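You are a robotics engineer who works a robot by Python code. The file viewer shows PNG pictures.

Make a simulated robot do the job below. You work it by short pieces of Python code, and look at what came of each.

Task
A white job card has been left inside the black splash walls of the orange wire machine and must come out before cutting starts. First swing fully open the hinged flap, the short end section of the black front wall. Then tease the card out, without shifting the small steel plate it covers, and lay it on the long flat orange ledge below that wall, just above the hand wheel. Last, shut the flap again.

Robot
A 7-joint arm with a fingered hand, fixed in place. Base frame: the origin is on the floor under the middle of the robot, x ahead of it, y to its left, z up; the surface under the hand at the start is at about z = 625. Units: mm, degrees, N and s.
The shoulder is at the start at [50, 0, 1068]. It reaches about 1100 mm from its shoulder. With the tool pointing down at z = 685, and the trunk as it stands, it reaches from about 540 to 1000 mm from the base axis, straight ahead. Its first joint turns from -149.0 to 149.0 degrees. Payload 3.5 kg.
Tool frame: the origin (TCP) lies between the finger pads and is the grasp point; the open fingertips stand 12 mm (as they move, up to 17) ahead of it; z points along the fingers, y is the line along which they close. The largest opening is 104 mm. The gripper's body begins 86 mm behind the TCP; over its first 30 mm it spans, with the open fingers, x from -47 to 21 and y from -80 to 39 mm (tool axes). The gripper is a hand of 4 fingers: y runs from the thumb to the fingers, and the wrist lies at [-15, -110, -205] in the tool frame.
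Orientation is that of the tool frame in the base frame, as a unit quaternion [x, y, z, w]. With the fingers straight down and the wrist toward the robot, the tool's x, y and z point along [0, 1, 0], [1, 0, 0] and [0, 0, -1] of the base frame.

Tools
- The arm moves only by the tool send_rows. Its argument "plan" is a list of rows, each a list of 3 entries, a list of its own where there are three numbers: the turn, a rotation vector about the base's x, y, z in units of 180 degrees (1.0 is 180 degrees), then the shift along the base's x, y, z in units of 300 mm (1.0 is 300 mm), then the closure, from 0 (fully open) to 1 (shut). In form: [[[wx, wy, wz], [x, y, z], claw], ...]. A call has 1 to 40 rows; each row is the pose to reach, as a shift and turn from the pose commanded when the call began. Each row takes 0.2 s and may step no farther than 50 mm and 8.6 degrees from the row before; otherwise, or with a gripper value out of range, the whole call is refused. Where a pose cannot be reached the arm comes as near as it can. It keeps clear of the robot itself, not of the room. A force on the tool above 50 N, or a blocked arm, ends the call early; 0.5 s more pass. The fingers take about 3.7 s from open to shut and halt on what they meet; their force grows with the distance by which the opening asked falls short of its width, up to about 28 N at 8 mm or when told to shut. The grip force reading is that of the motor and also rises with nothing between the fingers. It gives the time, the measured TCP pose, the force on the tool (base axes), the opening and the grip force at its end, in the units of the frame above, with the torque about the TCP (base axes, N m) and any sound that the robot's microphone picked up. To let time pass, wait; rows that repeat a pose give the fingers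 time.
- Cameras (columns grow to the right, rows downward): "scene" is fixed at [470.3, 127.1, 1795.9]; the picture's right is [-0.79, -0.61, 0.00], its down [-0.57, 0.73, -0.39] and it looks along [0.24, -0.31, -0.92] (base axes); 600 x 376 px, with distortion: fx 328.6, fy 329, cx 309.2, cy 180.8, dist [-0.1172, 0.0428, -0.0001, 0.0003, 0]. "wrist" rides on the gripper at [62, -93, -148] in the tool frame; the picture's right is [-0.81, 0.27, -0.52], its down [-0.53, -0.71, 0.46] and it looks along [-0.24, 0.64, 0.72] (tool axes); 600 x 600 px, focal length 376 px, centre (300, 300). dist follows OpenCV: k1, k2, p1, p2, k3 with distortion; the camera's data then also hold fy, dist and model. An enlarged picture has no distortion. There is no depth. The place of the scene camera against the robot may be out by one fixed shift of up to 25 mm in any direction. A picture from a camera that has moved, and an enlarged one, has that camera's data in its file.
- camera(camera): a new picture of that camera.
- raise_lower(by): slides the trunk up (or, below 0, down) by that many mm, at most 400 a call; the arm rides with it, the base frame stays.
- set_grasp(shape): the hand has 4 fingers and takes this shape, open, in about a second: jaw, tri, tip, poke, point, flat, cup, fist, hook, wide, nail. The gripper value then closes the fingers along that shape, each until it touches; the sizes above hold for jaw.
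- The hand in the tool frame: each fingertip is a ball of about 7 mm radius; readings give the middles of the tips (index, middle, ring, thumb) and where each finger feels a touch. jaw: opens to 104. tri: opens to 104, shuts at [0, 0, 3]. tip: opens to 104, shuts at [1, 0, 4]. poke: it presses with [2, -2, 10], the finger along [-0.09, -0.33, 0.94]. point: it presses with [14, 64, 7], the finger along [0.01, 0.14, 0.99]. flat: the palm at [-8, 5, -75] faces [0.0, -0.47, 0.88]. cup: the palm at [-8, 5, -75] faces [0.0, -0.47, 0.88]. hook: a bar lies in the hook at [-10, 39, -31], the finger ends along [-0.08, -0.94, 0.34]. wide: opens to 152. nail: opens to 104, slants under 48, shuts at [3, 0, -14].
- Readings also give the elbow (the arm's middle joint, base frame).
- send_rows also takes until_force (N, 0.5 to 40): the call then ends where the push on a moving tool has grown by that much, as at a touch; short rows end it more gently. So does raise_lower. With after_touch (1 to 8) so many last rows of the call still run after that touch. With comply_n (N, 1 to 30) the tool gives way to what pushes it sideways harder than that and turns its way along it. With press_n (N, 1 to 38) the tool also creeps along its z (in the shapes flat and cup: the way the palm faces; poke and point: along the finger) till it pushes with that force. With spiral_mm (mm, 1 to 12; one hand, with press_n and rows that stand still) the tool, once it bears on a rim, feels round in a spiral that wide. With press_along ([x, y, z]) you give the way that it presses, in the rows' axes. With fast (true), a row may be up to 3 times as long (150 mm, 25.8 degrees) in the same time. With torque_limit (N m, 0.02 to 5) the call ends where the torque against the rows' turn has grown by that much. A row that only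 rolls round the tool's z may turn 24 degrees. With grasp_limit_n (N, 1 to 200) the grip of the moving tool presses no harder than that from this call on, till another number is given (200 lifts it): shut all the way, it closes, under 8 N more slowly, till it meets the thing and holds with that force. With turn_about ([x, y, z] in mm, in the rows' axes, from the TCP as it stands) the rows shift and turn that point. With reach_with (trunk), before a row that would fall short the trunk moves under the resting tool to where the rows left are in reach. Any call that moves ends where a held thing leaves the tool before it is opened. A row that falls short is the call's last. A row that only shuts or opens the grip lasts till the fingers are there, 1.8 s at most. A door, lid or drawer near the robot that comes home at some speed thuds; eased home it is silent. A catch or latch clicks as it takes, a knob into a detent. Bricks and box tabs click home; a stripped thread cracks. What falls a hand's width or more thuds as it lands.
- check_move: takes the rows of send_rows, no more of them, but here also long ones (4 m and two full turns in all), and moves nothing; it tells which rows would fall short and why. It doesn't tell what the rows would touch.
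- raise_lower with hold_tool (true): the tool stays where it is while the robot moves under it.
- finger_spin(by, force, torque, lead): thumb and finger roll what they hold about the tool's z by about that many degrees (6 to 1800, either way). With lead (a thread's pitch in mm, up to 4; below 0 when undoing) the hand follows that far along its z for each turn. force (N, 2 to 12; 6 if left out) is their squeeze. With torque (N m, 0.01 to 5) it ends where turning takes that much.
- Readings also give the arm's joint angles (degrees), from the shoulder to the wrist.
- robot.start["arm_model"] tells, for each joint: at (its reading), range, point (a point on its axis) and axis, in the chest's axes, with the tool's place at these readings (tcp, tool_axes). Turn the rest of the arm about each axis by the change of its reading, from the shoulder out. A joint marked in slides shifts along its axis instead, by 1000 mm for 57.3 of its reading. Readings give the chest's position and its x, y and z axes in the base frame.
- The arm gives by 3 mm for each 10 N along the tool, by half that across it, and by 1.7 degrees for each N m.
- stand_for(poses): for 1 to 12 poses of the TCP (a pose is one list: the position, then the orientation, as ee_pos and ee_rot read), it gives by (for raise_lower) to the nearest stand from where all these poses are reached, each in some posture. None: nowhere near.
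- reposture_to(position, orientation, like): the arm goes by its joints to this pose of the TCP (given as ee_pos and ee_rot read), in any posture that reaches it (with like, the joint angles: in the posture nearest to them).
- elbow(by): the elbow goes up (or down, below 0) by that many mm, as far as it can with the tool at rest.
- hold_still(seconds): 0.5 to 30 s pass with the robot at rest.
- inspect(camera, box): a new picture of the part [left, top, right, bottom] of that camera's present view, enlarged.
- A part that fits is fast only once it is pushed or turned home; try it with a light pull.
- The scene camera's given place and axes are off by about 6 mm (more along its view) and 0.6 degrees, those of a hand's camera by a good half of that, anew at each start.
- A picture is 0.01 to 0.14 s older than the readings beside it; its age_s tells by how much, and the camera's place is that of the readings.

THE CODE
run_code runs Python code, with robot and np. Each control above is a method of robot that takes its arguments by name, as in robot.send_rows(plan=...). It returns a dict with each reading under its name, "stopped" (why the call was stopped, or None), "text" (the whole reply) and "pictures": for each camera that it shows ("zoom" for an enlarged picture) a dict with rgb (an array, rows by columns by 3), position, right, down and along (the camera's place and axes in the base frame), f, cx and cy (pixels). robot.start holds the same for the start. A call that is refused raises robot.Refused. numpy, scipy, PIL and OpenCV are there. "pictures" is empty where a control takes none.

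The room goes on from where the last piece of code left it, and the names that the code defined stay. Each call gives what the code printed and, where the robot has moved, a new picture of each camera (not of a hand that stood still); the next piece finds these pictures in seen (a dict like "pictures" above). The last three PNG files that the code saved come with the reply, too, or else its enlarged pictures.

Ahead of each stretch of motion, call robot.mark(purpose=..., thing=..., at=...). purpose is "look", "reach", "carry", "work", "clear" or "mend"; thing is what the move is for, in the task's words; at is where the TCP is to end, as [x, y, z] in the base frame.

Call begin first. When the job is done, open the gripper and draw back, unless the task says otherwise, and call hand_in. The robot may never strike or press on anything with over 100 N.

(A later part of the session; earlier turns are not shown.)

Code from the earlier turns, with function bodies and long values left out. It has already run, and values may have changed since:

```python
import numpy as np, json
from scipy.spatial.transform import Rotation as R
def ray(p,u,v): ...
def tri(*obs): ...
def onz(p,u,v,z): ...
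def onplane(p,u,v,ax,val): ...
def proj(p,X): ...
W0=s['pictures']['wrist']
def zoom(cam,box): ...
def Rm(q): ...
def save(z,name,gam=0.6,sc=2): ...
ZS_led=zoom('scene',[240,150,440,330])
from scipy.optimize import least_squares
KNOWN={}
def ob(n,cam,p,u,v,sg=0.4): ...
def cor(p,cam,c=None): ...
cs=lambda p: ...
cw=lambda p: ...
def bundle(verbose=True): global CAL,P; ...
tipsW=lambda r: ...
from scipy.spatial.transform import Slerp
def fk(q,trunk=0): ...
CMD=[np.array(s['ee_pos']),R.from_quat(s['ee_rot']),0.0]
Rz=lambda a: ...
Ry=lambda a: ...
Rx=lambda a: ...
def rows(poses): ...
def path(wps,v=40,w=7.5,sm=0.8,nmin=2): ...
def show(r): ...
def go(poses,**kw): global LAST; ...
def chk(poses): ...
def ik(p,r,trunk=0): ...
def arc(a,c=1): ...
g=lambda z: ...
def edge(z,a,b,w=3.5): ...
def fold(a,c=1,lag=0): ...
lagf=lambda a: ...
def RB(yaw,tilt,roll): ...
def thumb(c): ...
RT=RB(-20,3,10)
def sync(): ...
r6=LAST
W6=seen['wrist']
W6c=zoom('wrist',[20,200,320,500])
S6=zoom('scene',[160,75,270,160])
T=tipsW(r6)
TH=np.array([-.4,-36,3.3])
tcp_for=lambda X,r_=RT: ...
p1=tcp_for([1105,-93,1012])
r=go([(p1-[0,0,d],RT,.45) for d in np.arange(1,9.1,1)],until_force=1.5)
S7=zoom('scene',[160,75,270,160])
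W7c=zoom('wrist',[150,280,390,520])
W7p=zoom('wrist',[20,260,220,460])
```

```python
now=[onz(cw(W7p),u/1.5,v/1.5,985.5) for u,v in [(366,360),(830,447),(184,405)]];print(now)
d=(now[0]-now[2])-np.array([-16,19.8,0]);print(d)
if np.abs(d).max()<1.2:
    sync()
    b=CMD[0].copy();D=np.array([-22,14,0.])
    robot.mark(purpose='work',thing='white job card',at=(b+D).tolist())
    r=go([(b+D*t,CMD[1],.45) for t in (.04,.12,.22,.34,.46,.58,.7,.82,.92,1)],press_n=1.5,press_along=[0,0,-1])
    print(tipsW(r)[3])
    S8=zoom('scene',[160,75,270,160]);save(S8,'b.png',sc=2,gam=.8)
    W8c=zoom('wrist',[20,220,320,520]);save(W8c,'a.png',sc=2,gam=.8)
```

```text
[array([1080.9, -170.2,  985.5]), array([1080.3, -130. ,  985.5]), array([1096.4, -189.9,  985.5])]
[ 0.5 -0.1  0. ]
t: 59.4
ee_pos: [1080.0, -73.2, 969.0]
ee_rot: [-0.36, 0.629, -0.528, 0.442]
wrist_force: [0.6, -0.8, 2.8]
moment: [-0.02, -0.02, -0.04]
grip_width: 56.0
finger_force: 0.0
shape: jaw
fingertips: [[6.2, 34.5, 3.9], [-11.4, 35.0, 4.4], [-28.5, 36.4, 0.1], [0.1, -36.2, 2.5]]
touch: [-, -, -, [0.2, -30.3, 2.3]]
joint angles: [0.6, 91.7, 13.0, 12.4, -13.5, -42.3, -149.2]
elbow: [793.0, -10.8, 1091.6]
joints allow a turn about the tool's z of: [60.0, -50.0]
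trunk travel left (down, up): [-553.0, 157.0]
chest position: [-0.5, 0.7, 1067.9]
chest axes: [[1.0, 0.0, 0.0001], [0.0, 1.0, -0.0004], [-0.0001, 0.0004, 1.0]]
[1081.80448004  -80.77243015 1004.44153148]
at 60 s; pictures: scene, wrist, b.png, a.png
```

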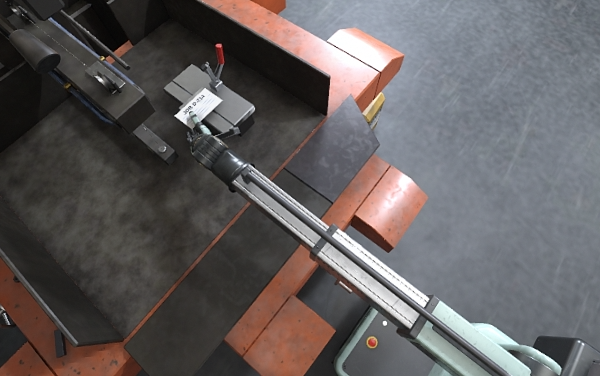

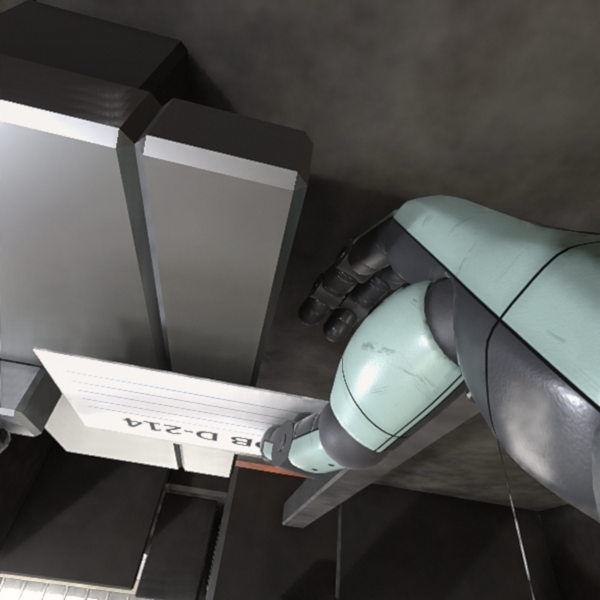

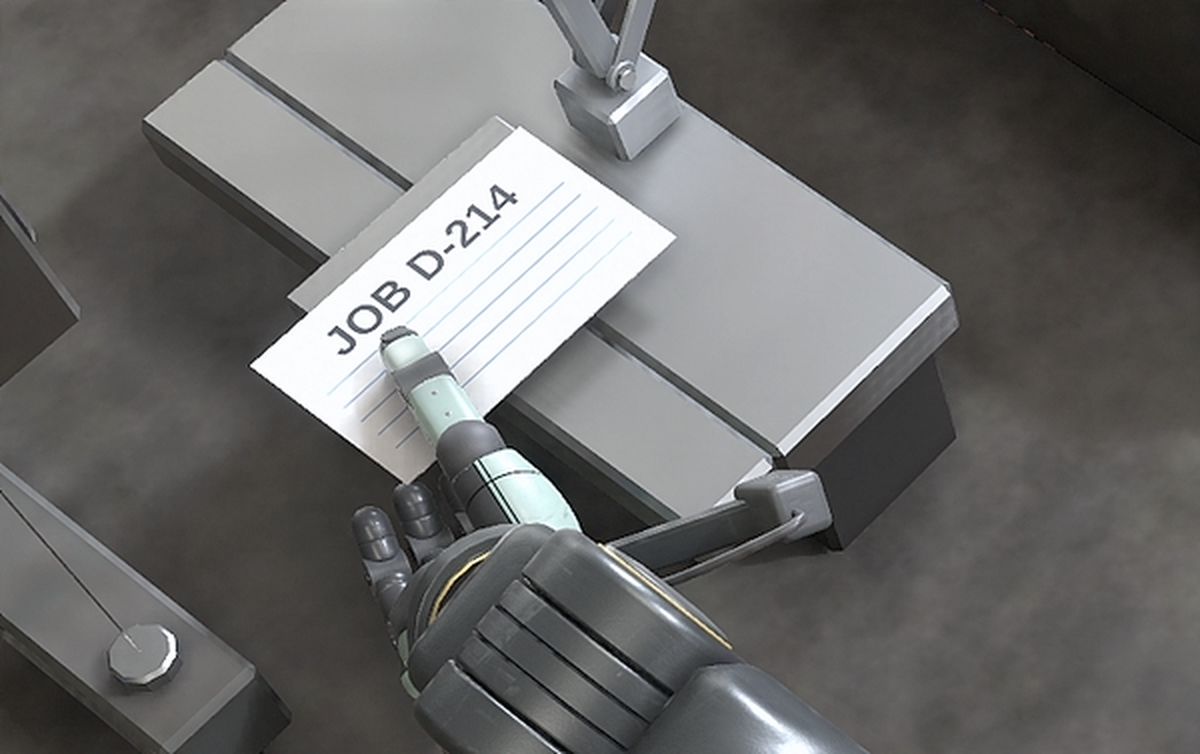

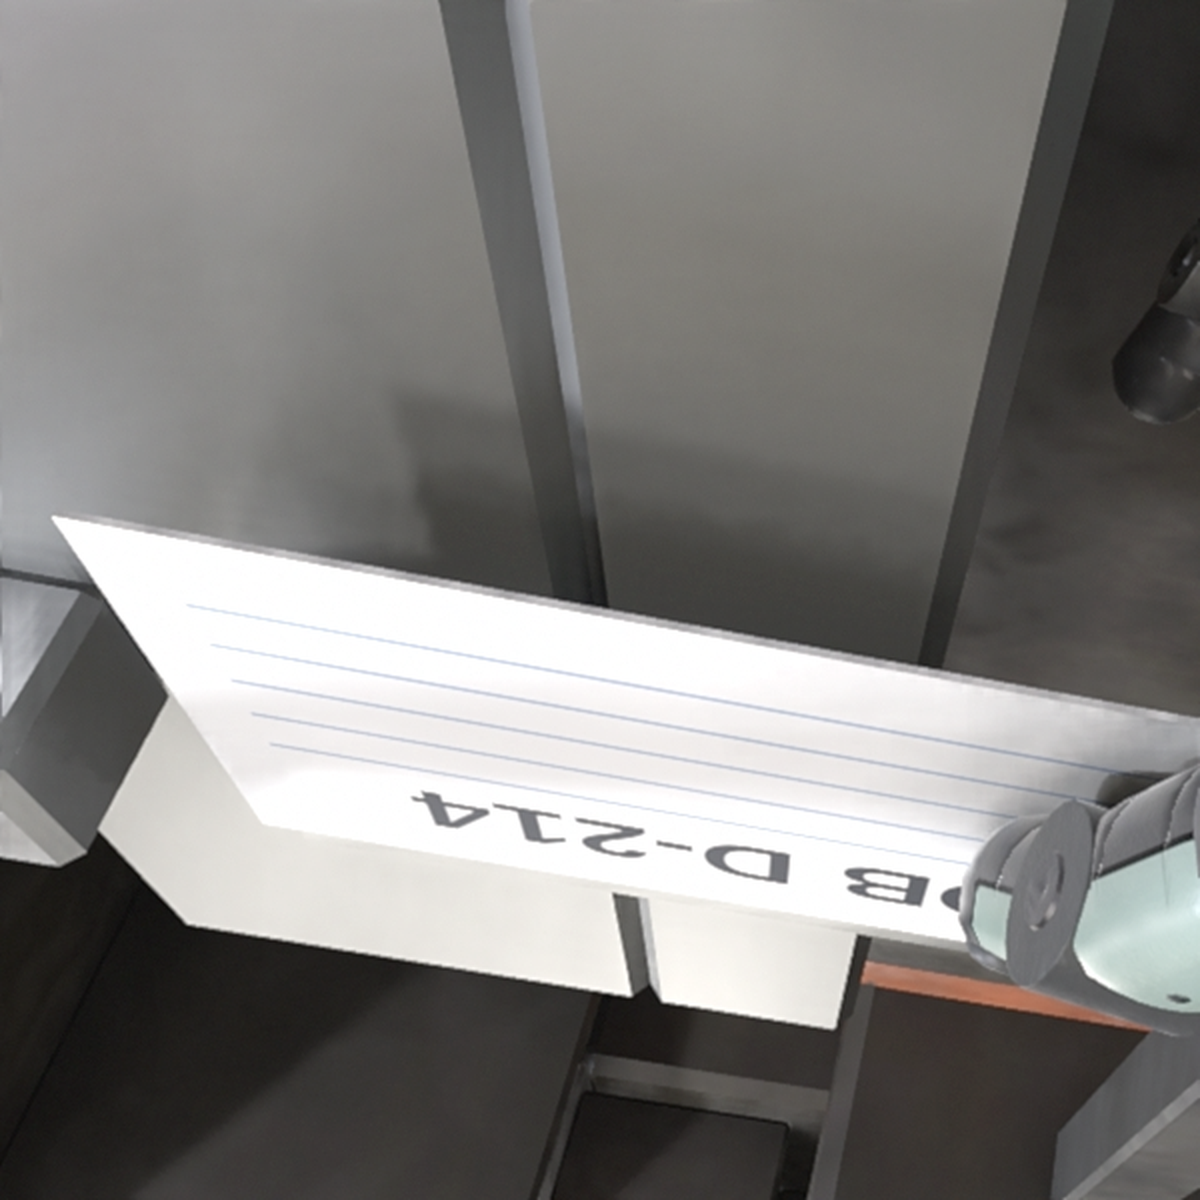

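```python
print('card',[onz(cs(S8),u/2,v/2,999.5) for u,v in [(249,365),(520,127),(677,238),(405,484)]])
print('plate back',[onz(cs(S8),u/2,v/2,998) for u,v in [(287,297),(498,116)]])
sync()
RP=RB(-20,3,1)
pp=np.array([1059,-64.5,999.5])
robot.mark(purpose='reach',thing='white job card',at=pp.tolist())
b=CMD[0].copy();sl=Slerp([0,1],R.concatenate([CMD[1],RP]))
pl=[(b+[0,0,4],CMD[1],.45),(b+[-1,.5,11],sl(.1),.45),(b+(pp-b)*[.35,.35,.62],sl(.4),.5),(b+(pp-b)*[.72,.72,.85],sl(.75),.56),(b+(pp-b)*[.94,.94,.97],sl(.95),.62),(pp,RP,.68)]
r=go(pl)
for X in tipsW(r): print(X.round(1))
S9=zoom('scene',[160,75,270,160]);save(S9,'b.png',sc=2,gam=.8)
W9c=zoom('wrist',[160,260,400,500]);save(W9c,'a.png',sc=1.5,gam=.8)
```

```text
card [array([1124. ,  -46.6,  999.5]), array([1124.2, -173.2,  999.5]), array([1047.7, -173.4,  999.5]), array([1048.5,  -46.8,  999.5])]
plate back [array([1135.9,  -73.7,  998. ]), array([1135. , -172.3,  998. ])]
t: 61.3
ee_pos: [1059.7, -65.4, 1001.1]
ee_rot: [-0.412, 0.6, -0.557, 0.4]
wrist_force: [0.0, 0.5, -0.1]
moment: [-0.01, 0.01, 0.03]
grip_width: 33.6
finger_force: 0.0
shape: jaw
fingertips: [[5.9, 21.1, 2.9], [-10.4, 24.8, 3.9], [-27.5, 24.3, -0.3], [0.8, -19.5, 2.0]]
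joint angles: [-1.0, 93.9, 12.6, 12.0, -20.5, -47.9, -151.1]
elbow: [776.1, 15.6, 1120.1]
joints allow a turn about the tool's z of: [80.0, -70.0]
trunk travel left (down, up): [-553.0, 157.0]
chest position: [-0.3, 0.7, 1067.9]
chest axes: [[1.0, 0.0, -0.0001], [0.0, 1.0, -0.0004], [0.0001, 0.0004, 1.0]]
[1059.4  -71.1  979.7]
[1065.7  -56.   976.3]
[1067.6  -38.5  977.4]
[1062.3  -67.6 1020.4]
at 61 s; pictures: scene, wrist, b.png, a.png
```

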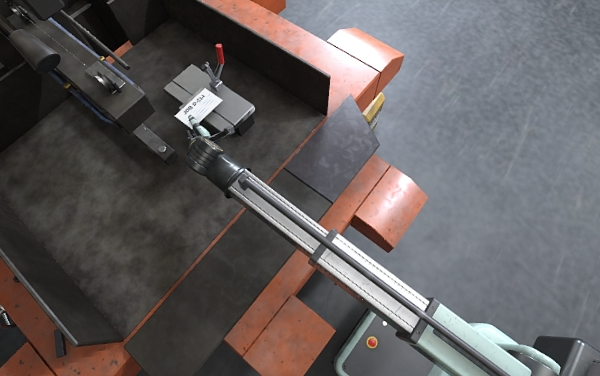

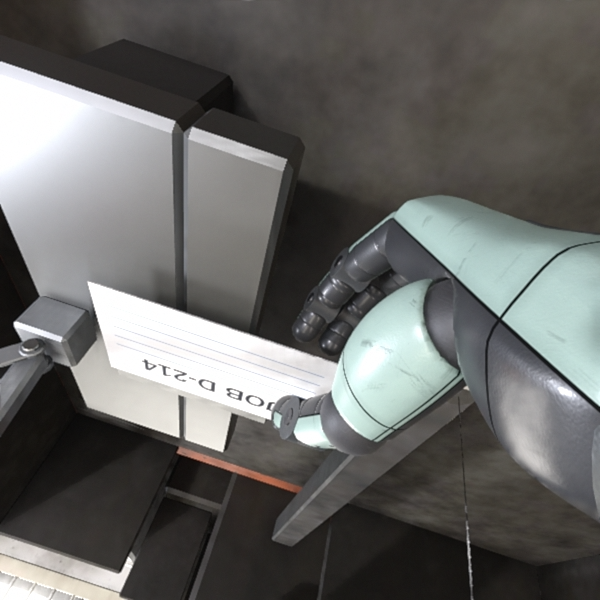

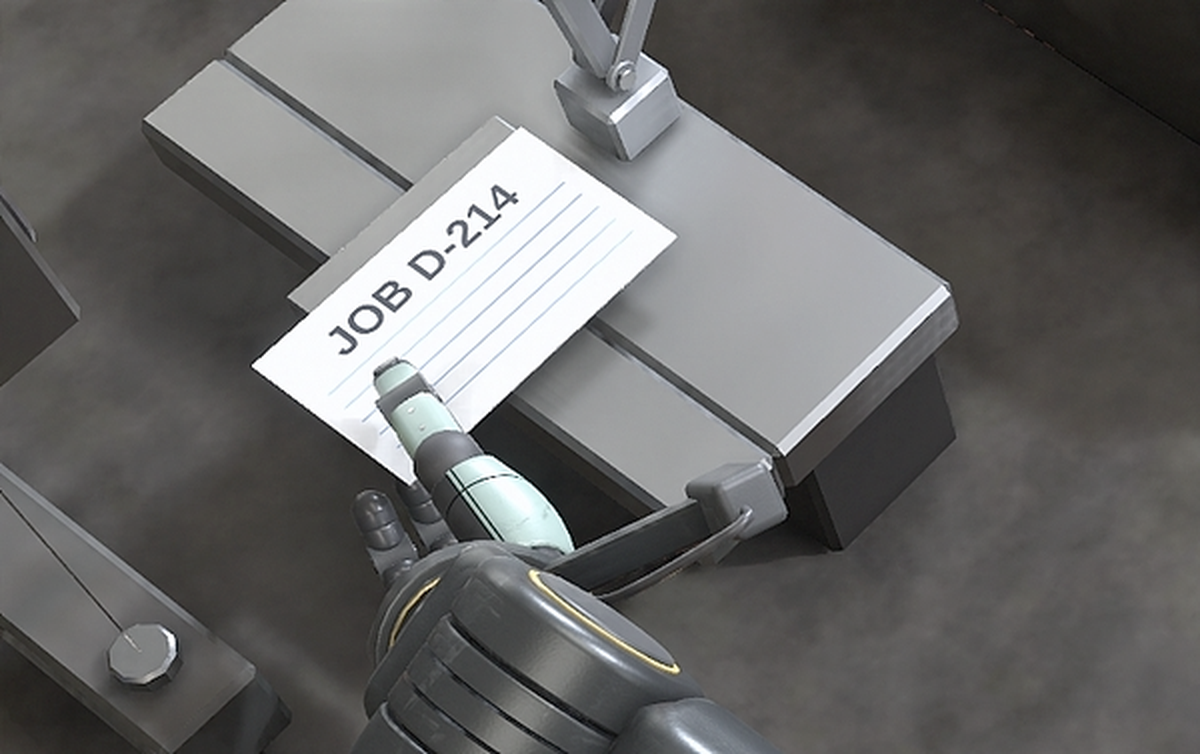

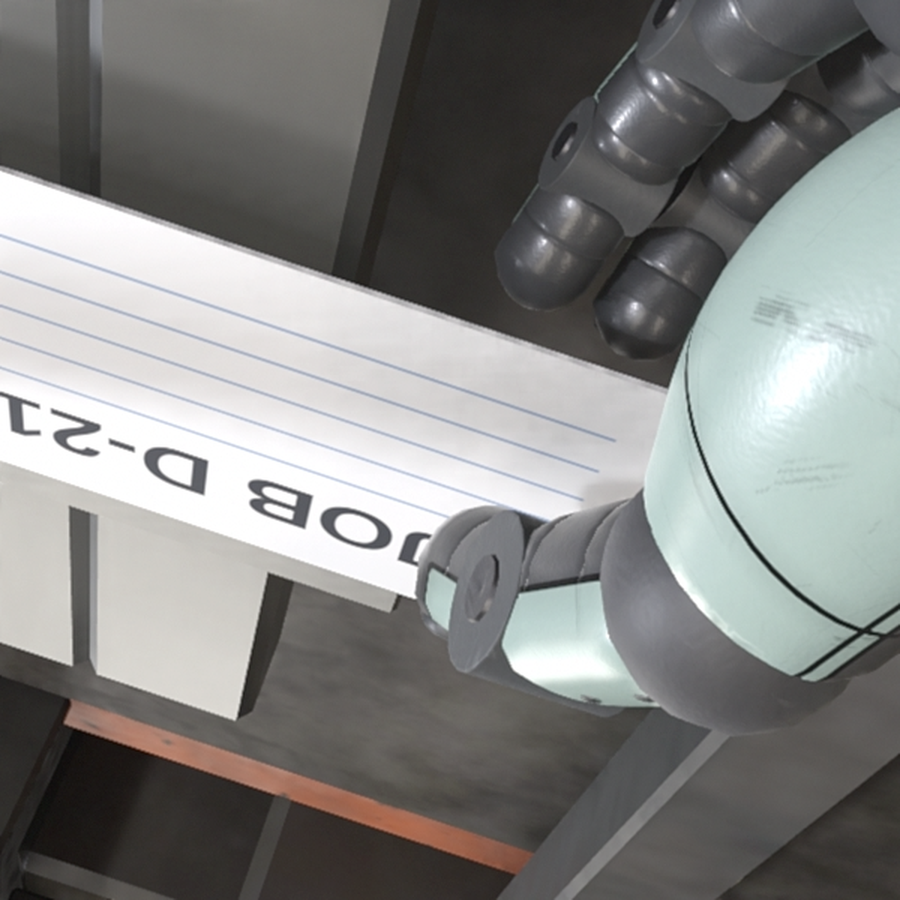

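```python
r=go([(pp,RP,.85),(pp,RP,1),(pp,RP,1)],grasp_limit_n=8)
for X in tipsW(r): print(X.round(1))
S10=zoom('scene',[160,75,270,160]);save(S10,'b.png',sc=2,gam=.8)
W10c=zoom('wrist',[70,200,390,520]);save(W10c,'a.png',sc=1.5,gam=.8)
```

```text
t: 63.9
ee_pos: [1059.7, -65.5, 1001.0]
ee_rot: [-0.411, 0.601, -0.557, 0.399]
wrist_force: [0.7, -0.6, -0.5]
mean force: [0.09, 0.04, -0.13]
moment: [0.01, -0.01, -0.01]
grip_width: 0.0
finger_force: 8.0
shape: jaw
fingertips: [[6.0, 5.0, 5.2], [-10.7, 7.6, 4.1], [-27.8, -0.7, -0.3], [0.0, -6.7, 2.9]]
touch: [[6.3, -0.2, 4.2], [-10.5, 1.3, 3.8], -, [0.9, -2.3, 3.4]]
joint angles: [-1.0, 93.9, 12.6, 12.0, -20.5, -48.0, -151.0]
elbow: [779.0, 10.1, 1120.8]
joints allow a turn about the tool's z of: [80.0, -70.0]
trunk travel left (down, up): [-553.0, 157.0]
chest position: [-0.3, 0.7, 1067.9]
chest axes: [[1.0, 0.0, -0.0001], [0.0, 1.0, -0.0004], [0.0001, 0.0004, 1.0]]
[1062.3  -72.7  995.6]
[1066.8  -56.5  993.4]
[1069.   -39.3 1002.3]
[1062.8  -66.8 1007.5]
at 64 s; pictures: scene, wrist, b.png, a.png
```

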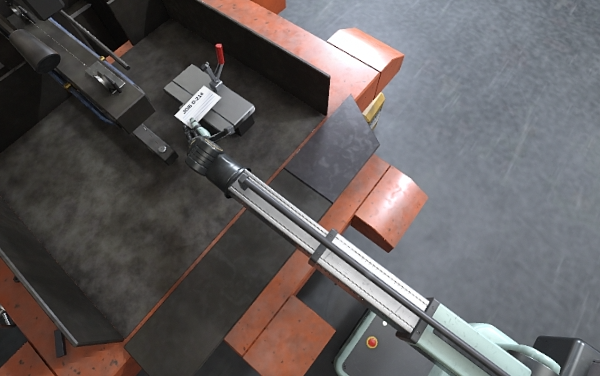

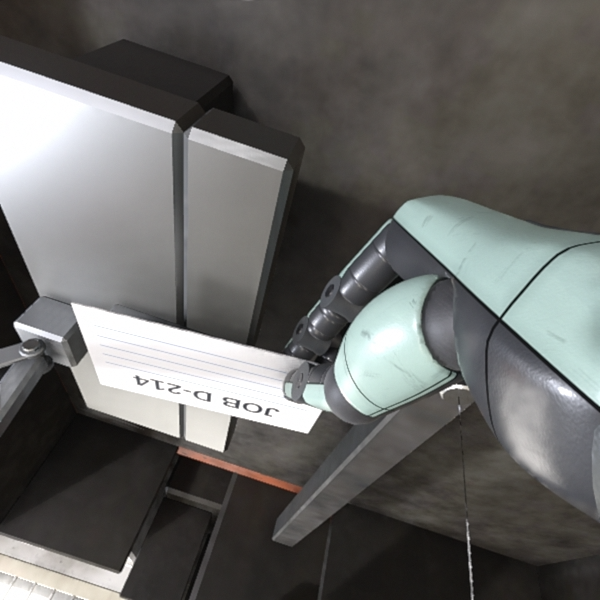

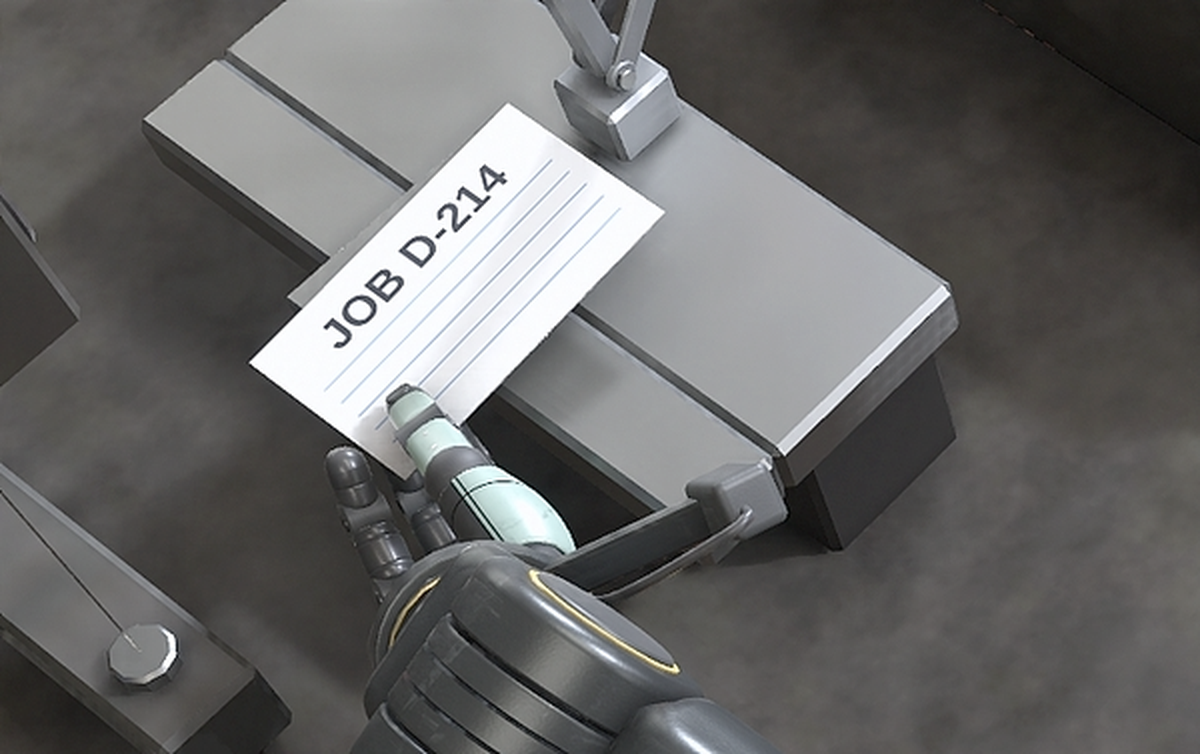

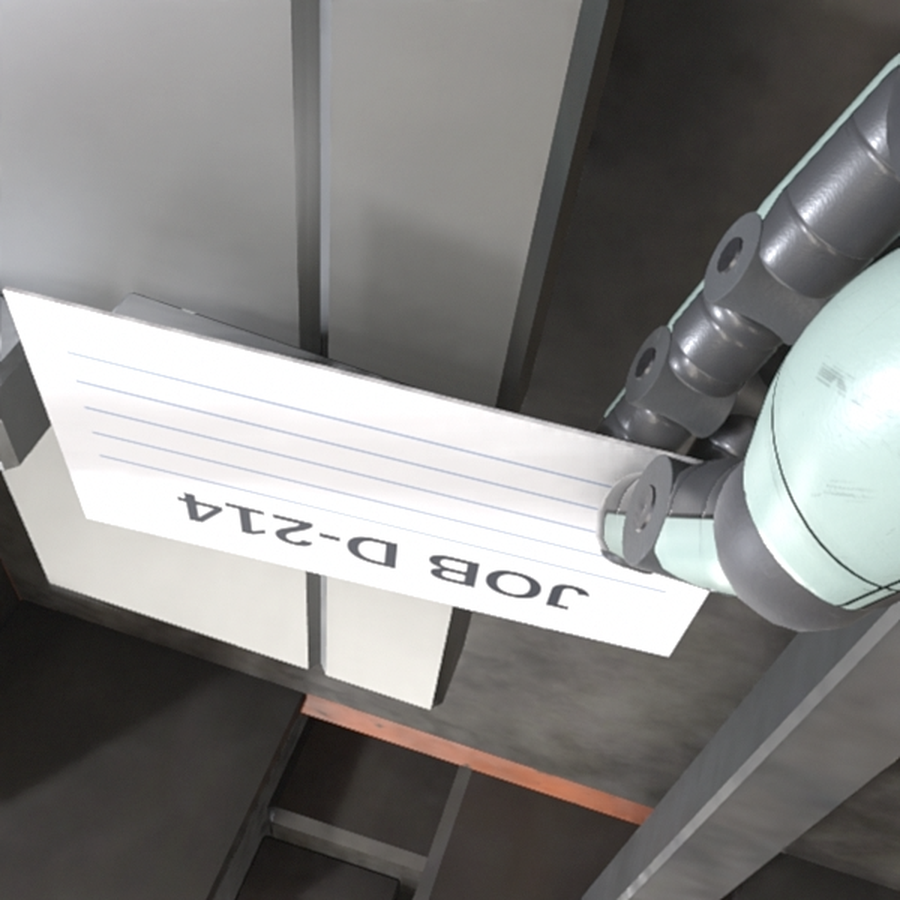

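```python
CM=dict(A=[38.1,63.5,0],B=[38.1,-63.5,0],C=[-38.1,-63.5,0],D=[-38.1,63.5,0])
def fitcard(obs,x0):
    def res(x):
        return np.concatenate([(proj(p,x[:3]+R.from_rotvec(x[3:]).apply(CM[n]))-[u,v])/p['f']*np.linalg.norm(x0[:3]-p['position']) for n,p,u,v in obs])
    so=least_squares(res,x0);print('card',so.x[:3].round(1),np.degrees(so.x[3:]).round(1),so.fun.round(1));return so.x
ob_=[(n,cs(S10),u/2,v/2) for n,(u,v) in zip('ABCD',[(249,362),(508,103),(665,212),(404,478)])]+[(n,cw(W10c),u/1.5,v/1.5) for n,(u,v) in zip('ABC',[(669,657),(86,519),(3,290)])]
xc=fitcard(ob_,np.array([1086,-110,1005,0,0,0.]))
sync()
Rc_t=CMD[1].inv()*R.from_rotvec(xc[3:]);pc_t=CMD[1].inv().apply(xc[:3]-CMD[0])
corn=lambda p,r_:np.array([p+r_.apply(pc_t+Rc_t.apply(CM[n])) for n in 'ABCD'])
RL=lambda th:Ry(th)*Rc_t.inv()
print('wheel',onz(cs(ZS_led),530/2,440/2,580),'ledge edge',onz(cs(ZS_led),520/2,425/2,624))
wp=[([1052,-60,1030],CMD[1],1),([960,-40,1040],RL(3),1),([680,-20,1010],RL(32),1),([535,-20,985],RL(50),1),([535,-20,770],RL(48),1),([622,-20,690],RL(33),1)]
pl=path(wp,v=40,w=6);print(len(pl))
for p,r_,c in pl:
    k=corn(p,r_);print(p.round(),k[:,0].max().round(),k[:,2].min().round(),ik(p,r_))
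chk(pl)
```

```text
card [1088.  -109.9 1005.7] [-5.1  0.7  0.4] [-1.3  0.3 -1.2 -0.2 -1.  -0.3 -0.6  0.9 -0.1 -0.3 -0.5 -1.2 -1.8 -1.7]
wheel [563.8 -64.4 580. ] ledge edge [575.1 -62.  624. ]
25
[1057.  -64. 1008.] 1124.0 1006.0 {'W': array([ 875.,   15., 1131.]), 'L': 828, 'el': 4, 'j5': -20, 'j6': -48, 'j7': -151}
[1043.  -59. 1022.] 1110.0 1021.0 {'W': array([ 861.,   19., 1147.]), 'L': 816, 'el': 6, 'j5': -20, 'j6': -50, 'j7': -151}
[1013.  -52. 1033.] 1079.0 1032.0 {'W': array([ 833.,   24., 1162.]), 'L': 790, 'el': 7, 'j5': -18, 'j6': -52, 'j7': -151}
[ 975.  -44. 1037.] 1041.0 1034.0 {'W': array([ 799.,   28., 1173.]), 'L': 757, 'el': 8, 'j5': -17, 'j6': -54, 'j7': -151}
[ 937.  -39. 1037.] 1002.0 1031.0 {'W': array([ 767.,   31., 1181.]), 'L': 727, 'el': 9, 'j5': -15, 'j6': -58, 'j7': -152}
[ 897.  -35. 1033.] 962.0 1023.0 {'W': array([ 737.,   34., 1189.]), 'L': 699, 'el': 10, 'j5': -15, 'j6': -63, 'j7': -153}
[ 858.  -33. 1029.] 922.0 1015.0 {'W': array([ 710.,   37., 1196.]), 'L': 674, 'el': 11, 'j5': -14, 'j6': -68, 'j7': -153}
[ 819.  -30. 1025.] 882.0 1006.0 {'W': array([ 683.,   40., 1201.]), 'L': 649, 'el': 12, 'j5': -14, 'j6': -73, 'j7': -154}
[ 780.  -27. 1021.] 842.0 997.0 {'W': array([ 657.,   43., 1206.]), 'L': 624, 'el': 13, 'j5': -13, 'j6': -78, 'j7': -155}
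[ 741.  -24. 1017.] 801.0 989.0 {'W': array([ 631.,   45., 1210.]), 'L': 601, 'el': 14, 'j5': -13, 'j6': -83, 'j7': -156}
[ 702.  -22. 1012.] 760.0 980.0 {'W': array([ 606.,   48., 1213.]), 'L': 577, 'el': 15, 'j5': -13, 'j6': -88, 'j7': -156}
[ 663.  -20. 1007.] 718.0 971.0 {'W': array([ 583.,   49., 1215.]), 'L': 556, 'el': 15, 'j5': -12, 'j6': -93, 'j7': -157}
[ 624.  -20. 1000.] 676.0 960.0 {'W': array([ 562.,   50., 1214.]), 'L': 535, 'el': 16, 'j5': -12, 'j6': -98, 'j7': -158}
[586. -20. 994.] 634.0 949.0 {'W': array([ 541.,   50., 1212.]), 'L': 515, 'el': 16, 'j5': -12, 'j6': -103, 'j7': -158}
[553. -20. 982.] 599.0 934.0 {'W': array([ 524.,   50., 1203.]), 'L': 496, 'el': 16, 'j5': -12, 'j6': -106, 'j7': -159}
[537. -20. 955.] 581.0 906.0 {'W': array([ 515.,   50., 1177.]), 'L': 481, 'el': 13, 'j5': -11, 'j6': -106, 'j7': -159}
[535. -20. 918.] 579.0 869.0 {'W': array([ 512.,   50., 1140.]), 'L': 471, 'el': 9, 'j5': -11, 'j6': -101, 'j7': -158}
[535. -20. 879.] 579.0 830.0 {'W': array([ 511.,   50., 1100.]), 'L': 465, 'el': 4, 'j5': -11, 'j6': -96, 'j7': -157}
[535. -20. 840.] 579.0 791.0 {'W': array([ 509.,   50., 1061.]), 'L': 463, 'el': -1, 'j5': -11, 'j6': -91, 'j7': -156}
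[536. -20. 801.] 581.0 753.0 {'W': array([ 509.,   50., 1022.]), 'L': 464, 'el': -6, 'j5': -11, 'j6': -86, 'j7': -155}
[547. -20. 766.] 594.0 719.0 {'W': array([511.,  50., 986.]), 'L': 472, 'el': -10, 'j5': -12, 'j6': -79, 'j7': -153}
[571. -20. 737.] 621.0 694.0 {'W': array([519.,  50., 954.]), 'L': 486, 'el': -14, 'j5': -12, 'j6': -72, 'j7': -152}
[598. -20. 712.] 652.0 673.0 {'W': array([529.,  50., 924.]), 'L': 503, 'el': -17, 'j5': -14, 'j6': -64, 'j7': -150}
[616. -20. 695.] 672.0 659.0 {'W': array([536.,  50., 903.]), 'L': 516, 'el': -19, 'j5': -15, 'j6': -59, 'j7': -148}
[622. -20. 690.] 678.0 655.0 {'W': array([538.,  50., 896.]), 'L': 520, 'el': -19, 'j5': -15, 'j6': -58, 'j7': -148}
every row is in reach
fingertips at the last pose, as now bent (base frame): [[620.0, -25.0, 683.0], [624.0, -9.0, 681.0], [631.0, 7.0, 687.0], [628.0, -21.0, 694.0]]
at 64 s; pictures: scene, wrist
```

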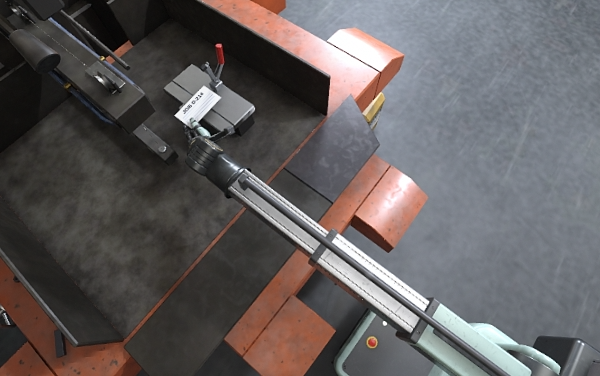

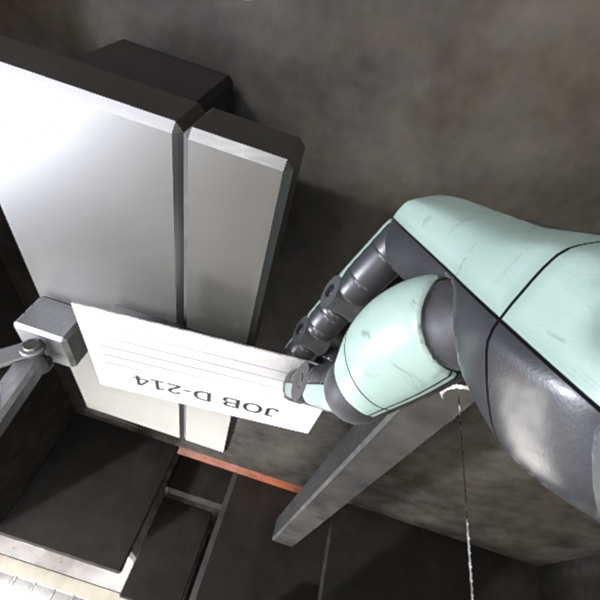

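```python
wp[-1]=([626,-20,694],RL(33),1)
robot.mark(purpose='carry',thing='white job card',at=[630,-20,660])
r=go(path(wp,v=36,w=5))
S11=zoom('scene',[160,75,270,160]);save(S11,'b.png',sc=1.5,gam=.8)
W11=seen['wrist'];save(W11,'a.png',sc=2,gam=.7)
S11l=zoom('scene',[260,190,400,290]);save(S11l,'c.png',sc=1.5,gam=.8)
```

```text
t: 69.9
ee_pos: [627.2, -18.8, 693.1]
ee_rot: [-0.523, 0.717, -0.404, 0.224]
wrist_force: [0.7, 0.1, 0.3]
moment: [0.01, 0.0, -0.01]
grip_width: 0.0
finger_force: 8.3
shape: jaw
fingertips: [[6.0, 5.0, 5.2], [-11.3, 6.1, 3.3], [-27.8, -0.7, -0.3], [-0.2, -7.1, 1.7]]
touch: [[5.9, -0.4, 4.0], [-10.1, 0.8, 3.2], -, [0.9, -1.8, 2.6]]
joint angles: [-6.0, 71.2, 3.7, 3.3, -15.2, -58.6, -147.5]
elbow: [450.0, 42.6, 929.9]
joints allow a turn about the tool's z of: [90.0, -70.0]
trunk travel left (down, up): [-553.0, 157.0]
chest position: [-0.8, 0.8, 1067.9]
chest axes: [[1.0, 0.0, 0.0004], [0.0, 1.0, -0.0005], [-0.0004, 0.0005, 1.0]]
at 70 s; pictures: scene, wrist, b.png, a.png, c.png
```

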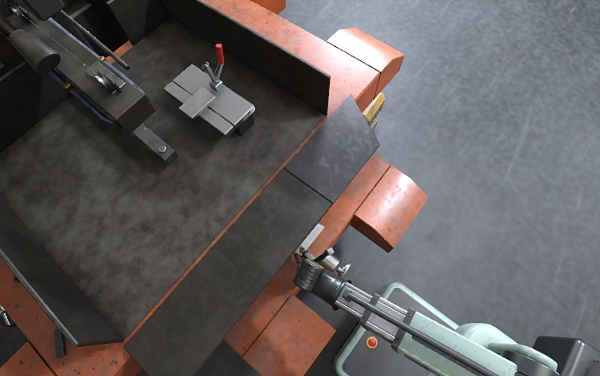

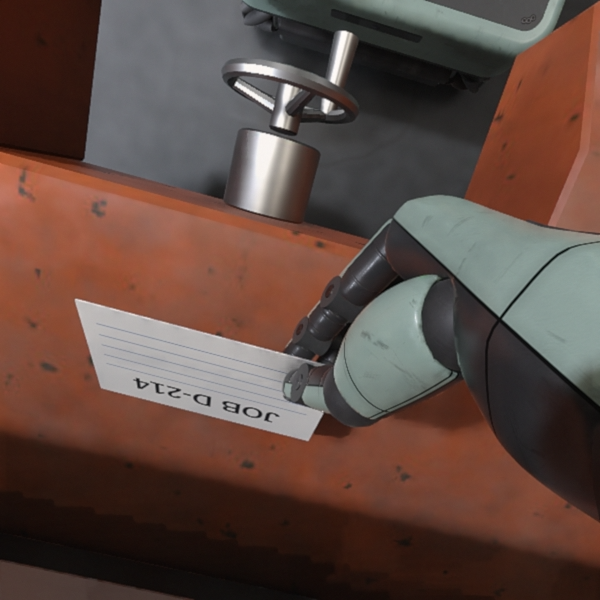

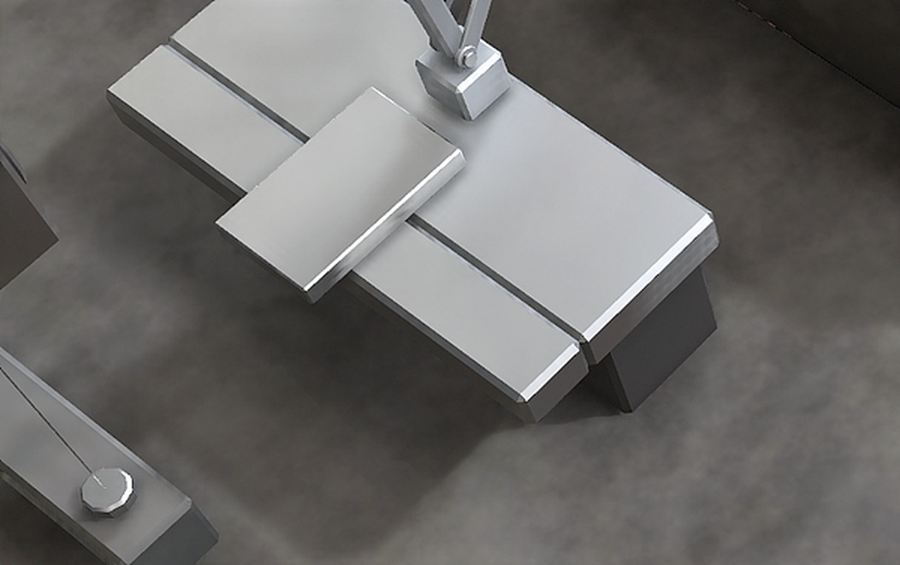

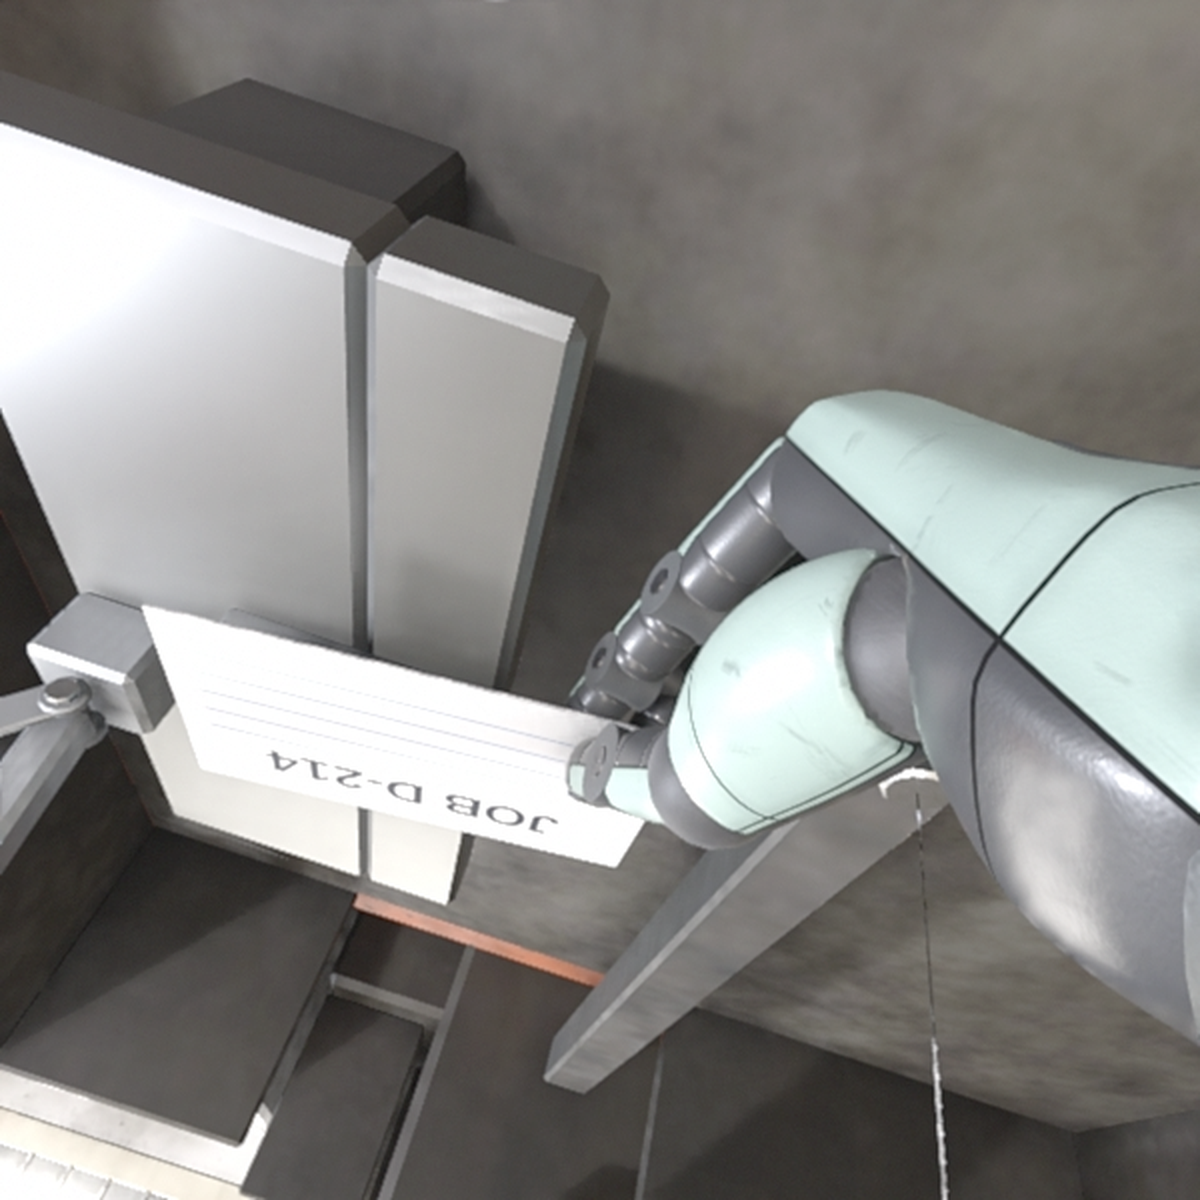

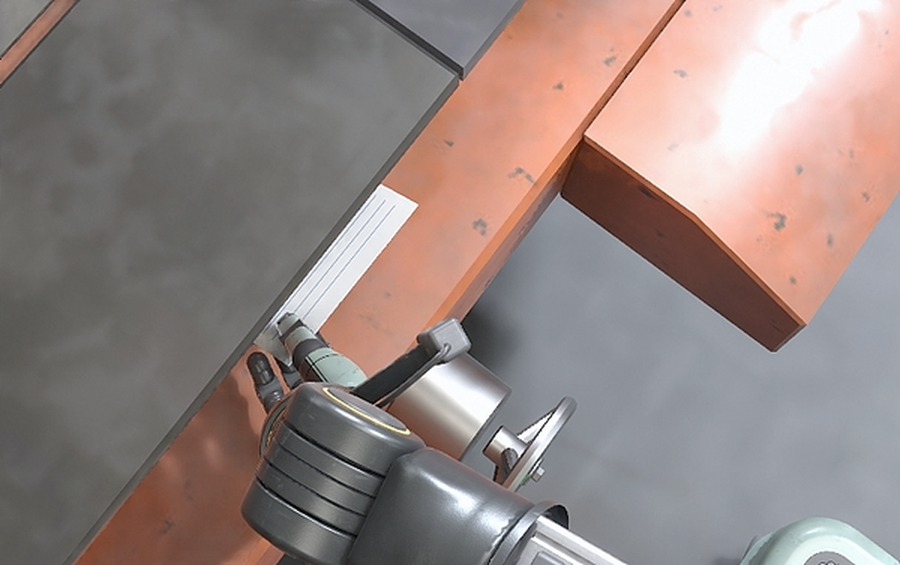

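```python
W11=seen['wrist']
print('plate front now',[onz(cs(S11),u/1.5,v/1.5,985.7) for u,v in [(314,303),(466,164)]],P['plL'],P['plR'])
print(tri((cw(W11),99,208),(cs(S11l),480/1.5,226/1.5)),tri((cw(W11),99,208),(cs(S11l),480/1.5,226/1.5),(cw(W0),59,415)))
print(tri((cw(W11),24,184),(cs(S11l),521/1.5,175/1.5)),tri((cw(W11),24,184),(cs(S11l),521/1.5,175/1.5),(cw(W0),84,428)))
print(tri((cw(W11),247,464),(cs(ZS_led),353/2,335/2)))
print([proj(cw(W11),onz(cs(ZS_led),u/2,v/2,624)).round() for u,v in [(353,335),(287,451),(490,238),(222,428)]])
sync();k=corn(*CMD[:2]);print(k.round(1),[proj(cw(W11),x).round(1) for x in k])
x0=np.r_[k.mean(0),(CMD[1]*Rc_t).as_rotvec()]
xc=fitcard([('A',cw(W11),309,441),('B',cw(W11),100.5,387.5),('C',cw(W11),74.5,299),('C',cs(S11l),418/1.5,204/1.5)],x0)
print([ (xc[:3]+R.from_rotvec(xc[3:]).apply(CM[n])).round(1) for n in 'ABCD'])
print('edge',onz(cw(W11),100,187,624),onz(cw(W11),340,246,624))
```

```text
plate front now [array([1078.2,  -74.8,  985.7]), array([1078.8, -172.5,  985.7])] [1077.69162439  -74.03672233  985.8404626 ] [1079.32711689 -171.83642352  985.54293101]
(array([ 589.2, -163.3,  616.3]), [1.1, 1.1]) (array([ 587.8, -160.2,  623.6]), [1.5, 1.5, 1.1])
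(array([ 587.2, -207.2,  620.3]), [0.1, 0.1]) (array([ 586.5, -205.6,  622.9]), [0.5, 0.8, 0.9])
(array([739.9, -31.6, 627.9]), [0.2, 0.2])
[array([246., 461.]), array([404., 473.]), array([ 48., 363.]), array([404., 539.])]
[[ 6.832e+02 -3.000e-01  6.581e+02]
 [ 6.832e+02 -1.273e+02  6.585e+02]
 [ 6.192e+02 -1.271e+02  6.999e+02]
 [ 6.192e+02 -1.000e-01  6.995e+02]] [array([310. , 433.8]), array([101.9, 383.2]), array([ 70.6, 301. ]), array([348.5, 371.6])]
card [652.6 -65.4 678. ] [ 1.9 28.2  1.3] [-0.4 -0.1  0.4  0.3 -0.9 -1.1 -1.5  0.5]
[array([685.3,  -0.8, 662.4]), array([ 687. , -127.7,  657.7]), array([ 619.8, -129.9,  693.6]), array([618.2,  -3. , 698.3])]
edge [ 576.5 -159.9  624. ] [572.8 -11.4 624. ]
at 70 s; pictures: none, as the robot has not moved
```

```python
Rc_t=CMD[1].inv()*R.from_rotvec(xc[3:]);pc_t=CMD[1].inv().apply(xc[:3]-CMD[0])
RD=RL(31);pd=np.array([631,-19,660.]);pd[2]+=622.5-corn(pd,RD)[:2,2].mean();print(pd,corn(pd,RD).round(),ik(pd,RD))
robot.mark(purpose='carry',thing='white job card',at=pd.tolist())
r=go(path([(pd,RD,1)],v=9,sm=.6),until_force=4)
z=zoom('wrist',[40,200,400,560]);save(z,'a.png',sc=1.5,gam=.7)
```

```text
[631.         -19.         656.70561324] [[ 688.   -3.  622.]
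 [ 688. -130.  622.]
 [ 622. -130.  662.]
 [ 622.   -3.  662.]] {'W': array([558.,  60., 864.]), 'L': 551, 'el': -22, 'j5': -18, 'j6': -59, 'j7': -145}
t: 72.0
ee_pos: [629.6, -19.3, 658.1]
ee_rot: [-0.533, 0.716, -0.405, 0.197]
wrist_force: [0.4, -0.3, 1.3]
moment: [0.0, -0.05, 0.0]
grip_width: 0.0
finger_force: 8.3
shape: jaw
fingertips: [[5.7, 4.1, 5.3], [-11.3, 6.1, 3.3], [-27.8, -0.7, -0.3], [0.3, -8.0, 2.1]]
touch: [[5.7, -1.5, 4.0], [-10.7, 0.4, 2.9], -, [0.1, -3.0, 4.0]]
joint angles: [-6.6, 68.2, 4.5, 4.0, -17.3, -58.8, -146.0]
elbow: [461.3, 50.0, 902.9]
joints allow a turn about the tool's z of: [90.0, -70.0]
trunk travel left (down, up): [-553.0, 157.0]
chest position: [-0.9, 0.8, 1067.9]
chest axes: [[1.0, 0.0, 0.0004], [0.0, 1.0, -0.0005], [-0.0004, 0.0005, 1.0]]
at 72 s; pictures: scene, wrist, a.png
```

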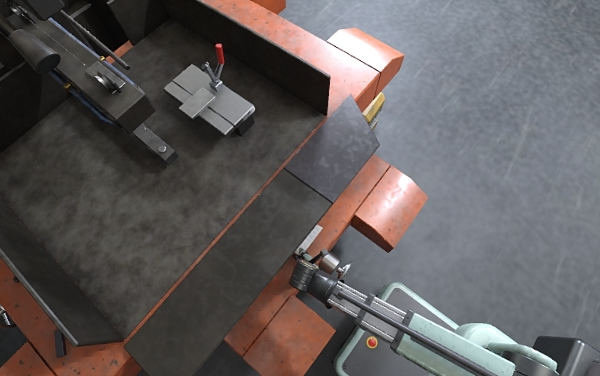

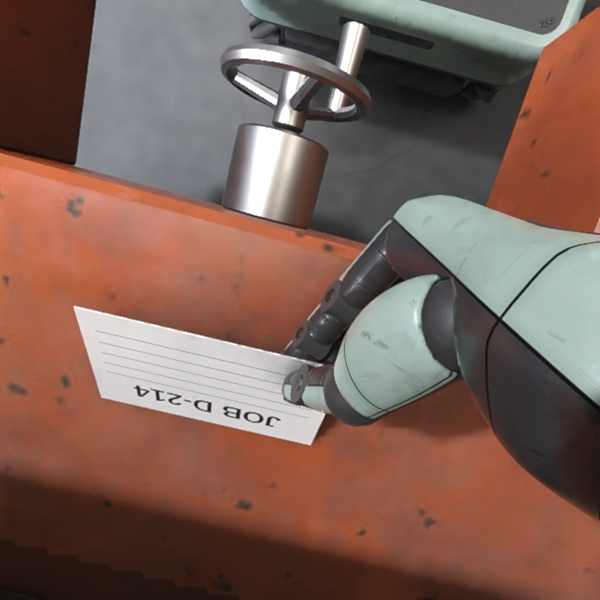

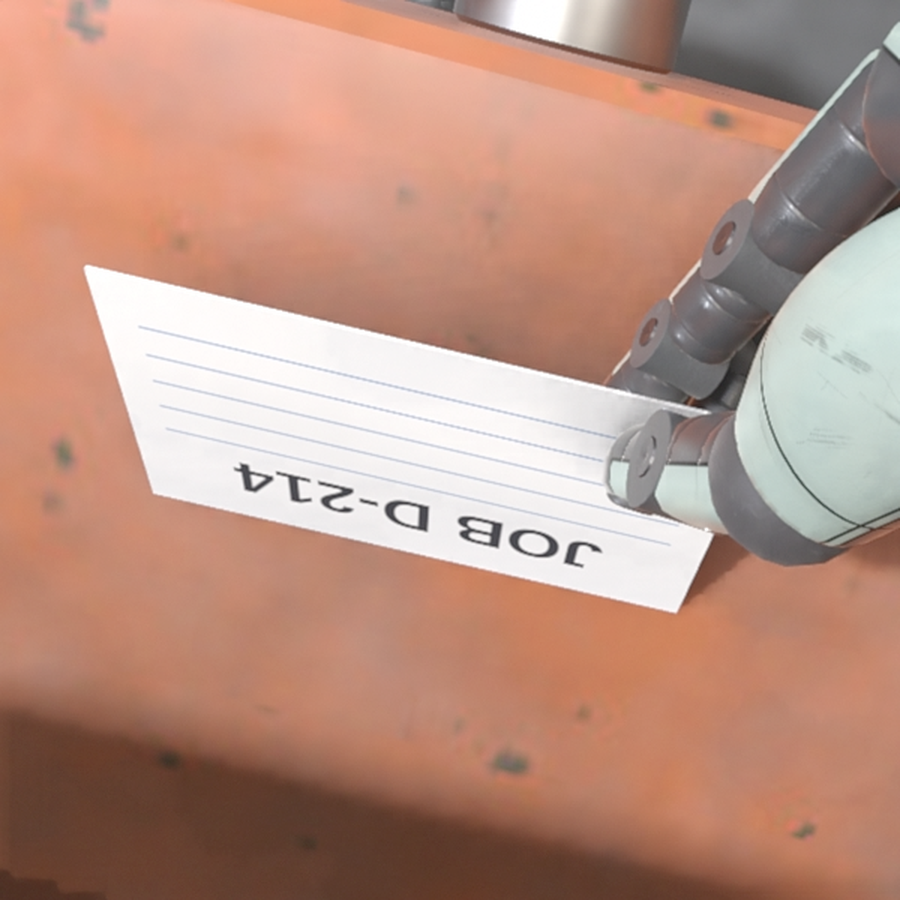

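```python
robot.mark(purpose='clear',thing='white job card',at=(pd+[-34,6,2]).tolist())
r=go([(pd,RD,.86),(pd,RD,.86),(pd+[-22,4,2],RD,.86),(pd+[-34,6,2],RD,.86)])
z=zoom('wrist',[40,160,400,520]);save(z,'a.png',sc=1.5,gam=.7)
```

```text
t: 74.4
ee_pos: [596.3, -14.3, 659.8]
ee_rot: [-0.534, 0.716, -0.405, 0.197]
wrist_force: [0.1, -0.9, 0.0]
moment: [0.03, -0.01, 0.0]
grip_width: 16.3
finger_force: 0.0
shape: jaw
fingertips: [[6.0, 14.6, 3.7], [-10.3, 14.3, 4.2], [-27.7, 13.8, -0.1], [0.2, -15.7, 2.8]]
joint angles: [-7.7, 67.1, 3.6, 3.2, -17.7, -58.0, -144.4]
elbow: [435.1, 51.7, 906.4]
joints allow a turn about the tool's z of: [90.0, -70.0]
trunk travel left (down, up): [-553.0, 157.0]
chest position: [-0.9, 0.8, 1067.9]
chest axes: [[1.0, 0.0, 0.0004], [0.0, 1.0, -0.0005], [-0.0004, 0.0005, 1.0]]
at 74 s; pictures: scene, wrist, a.png
```

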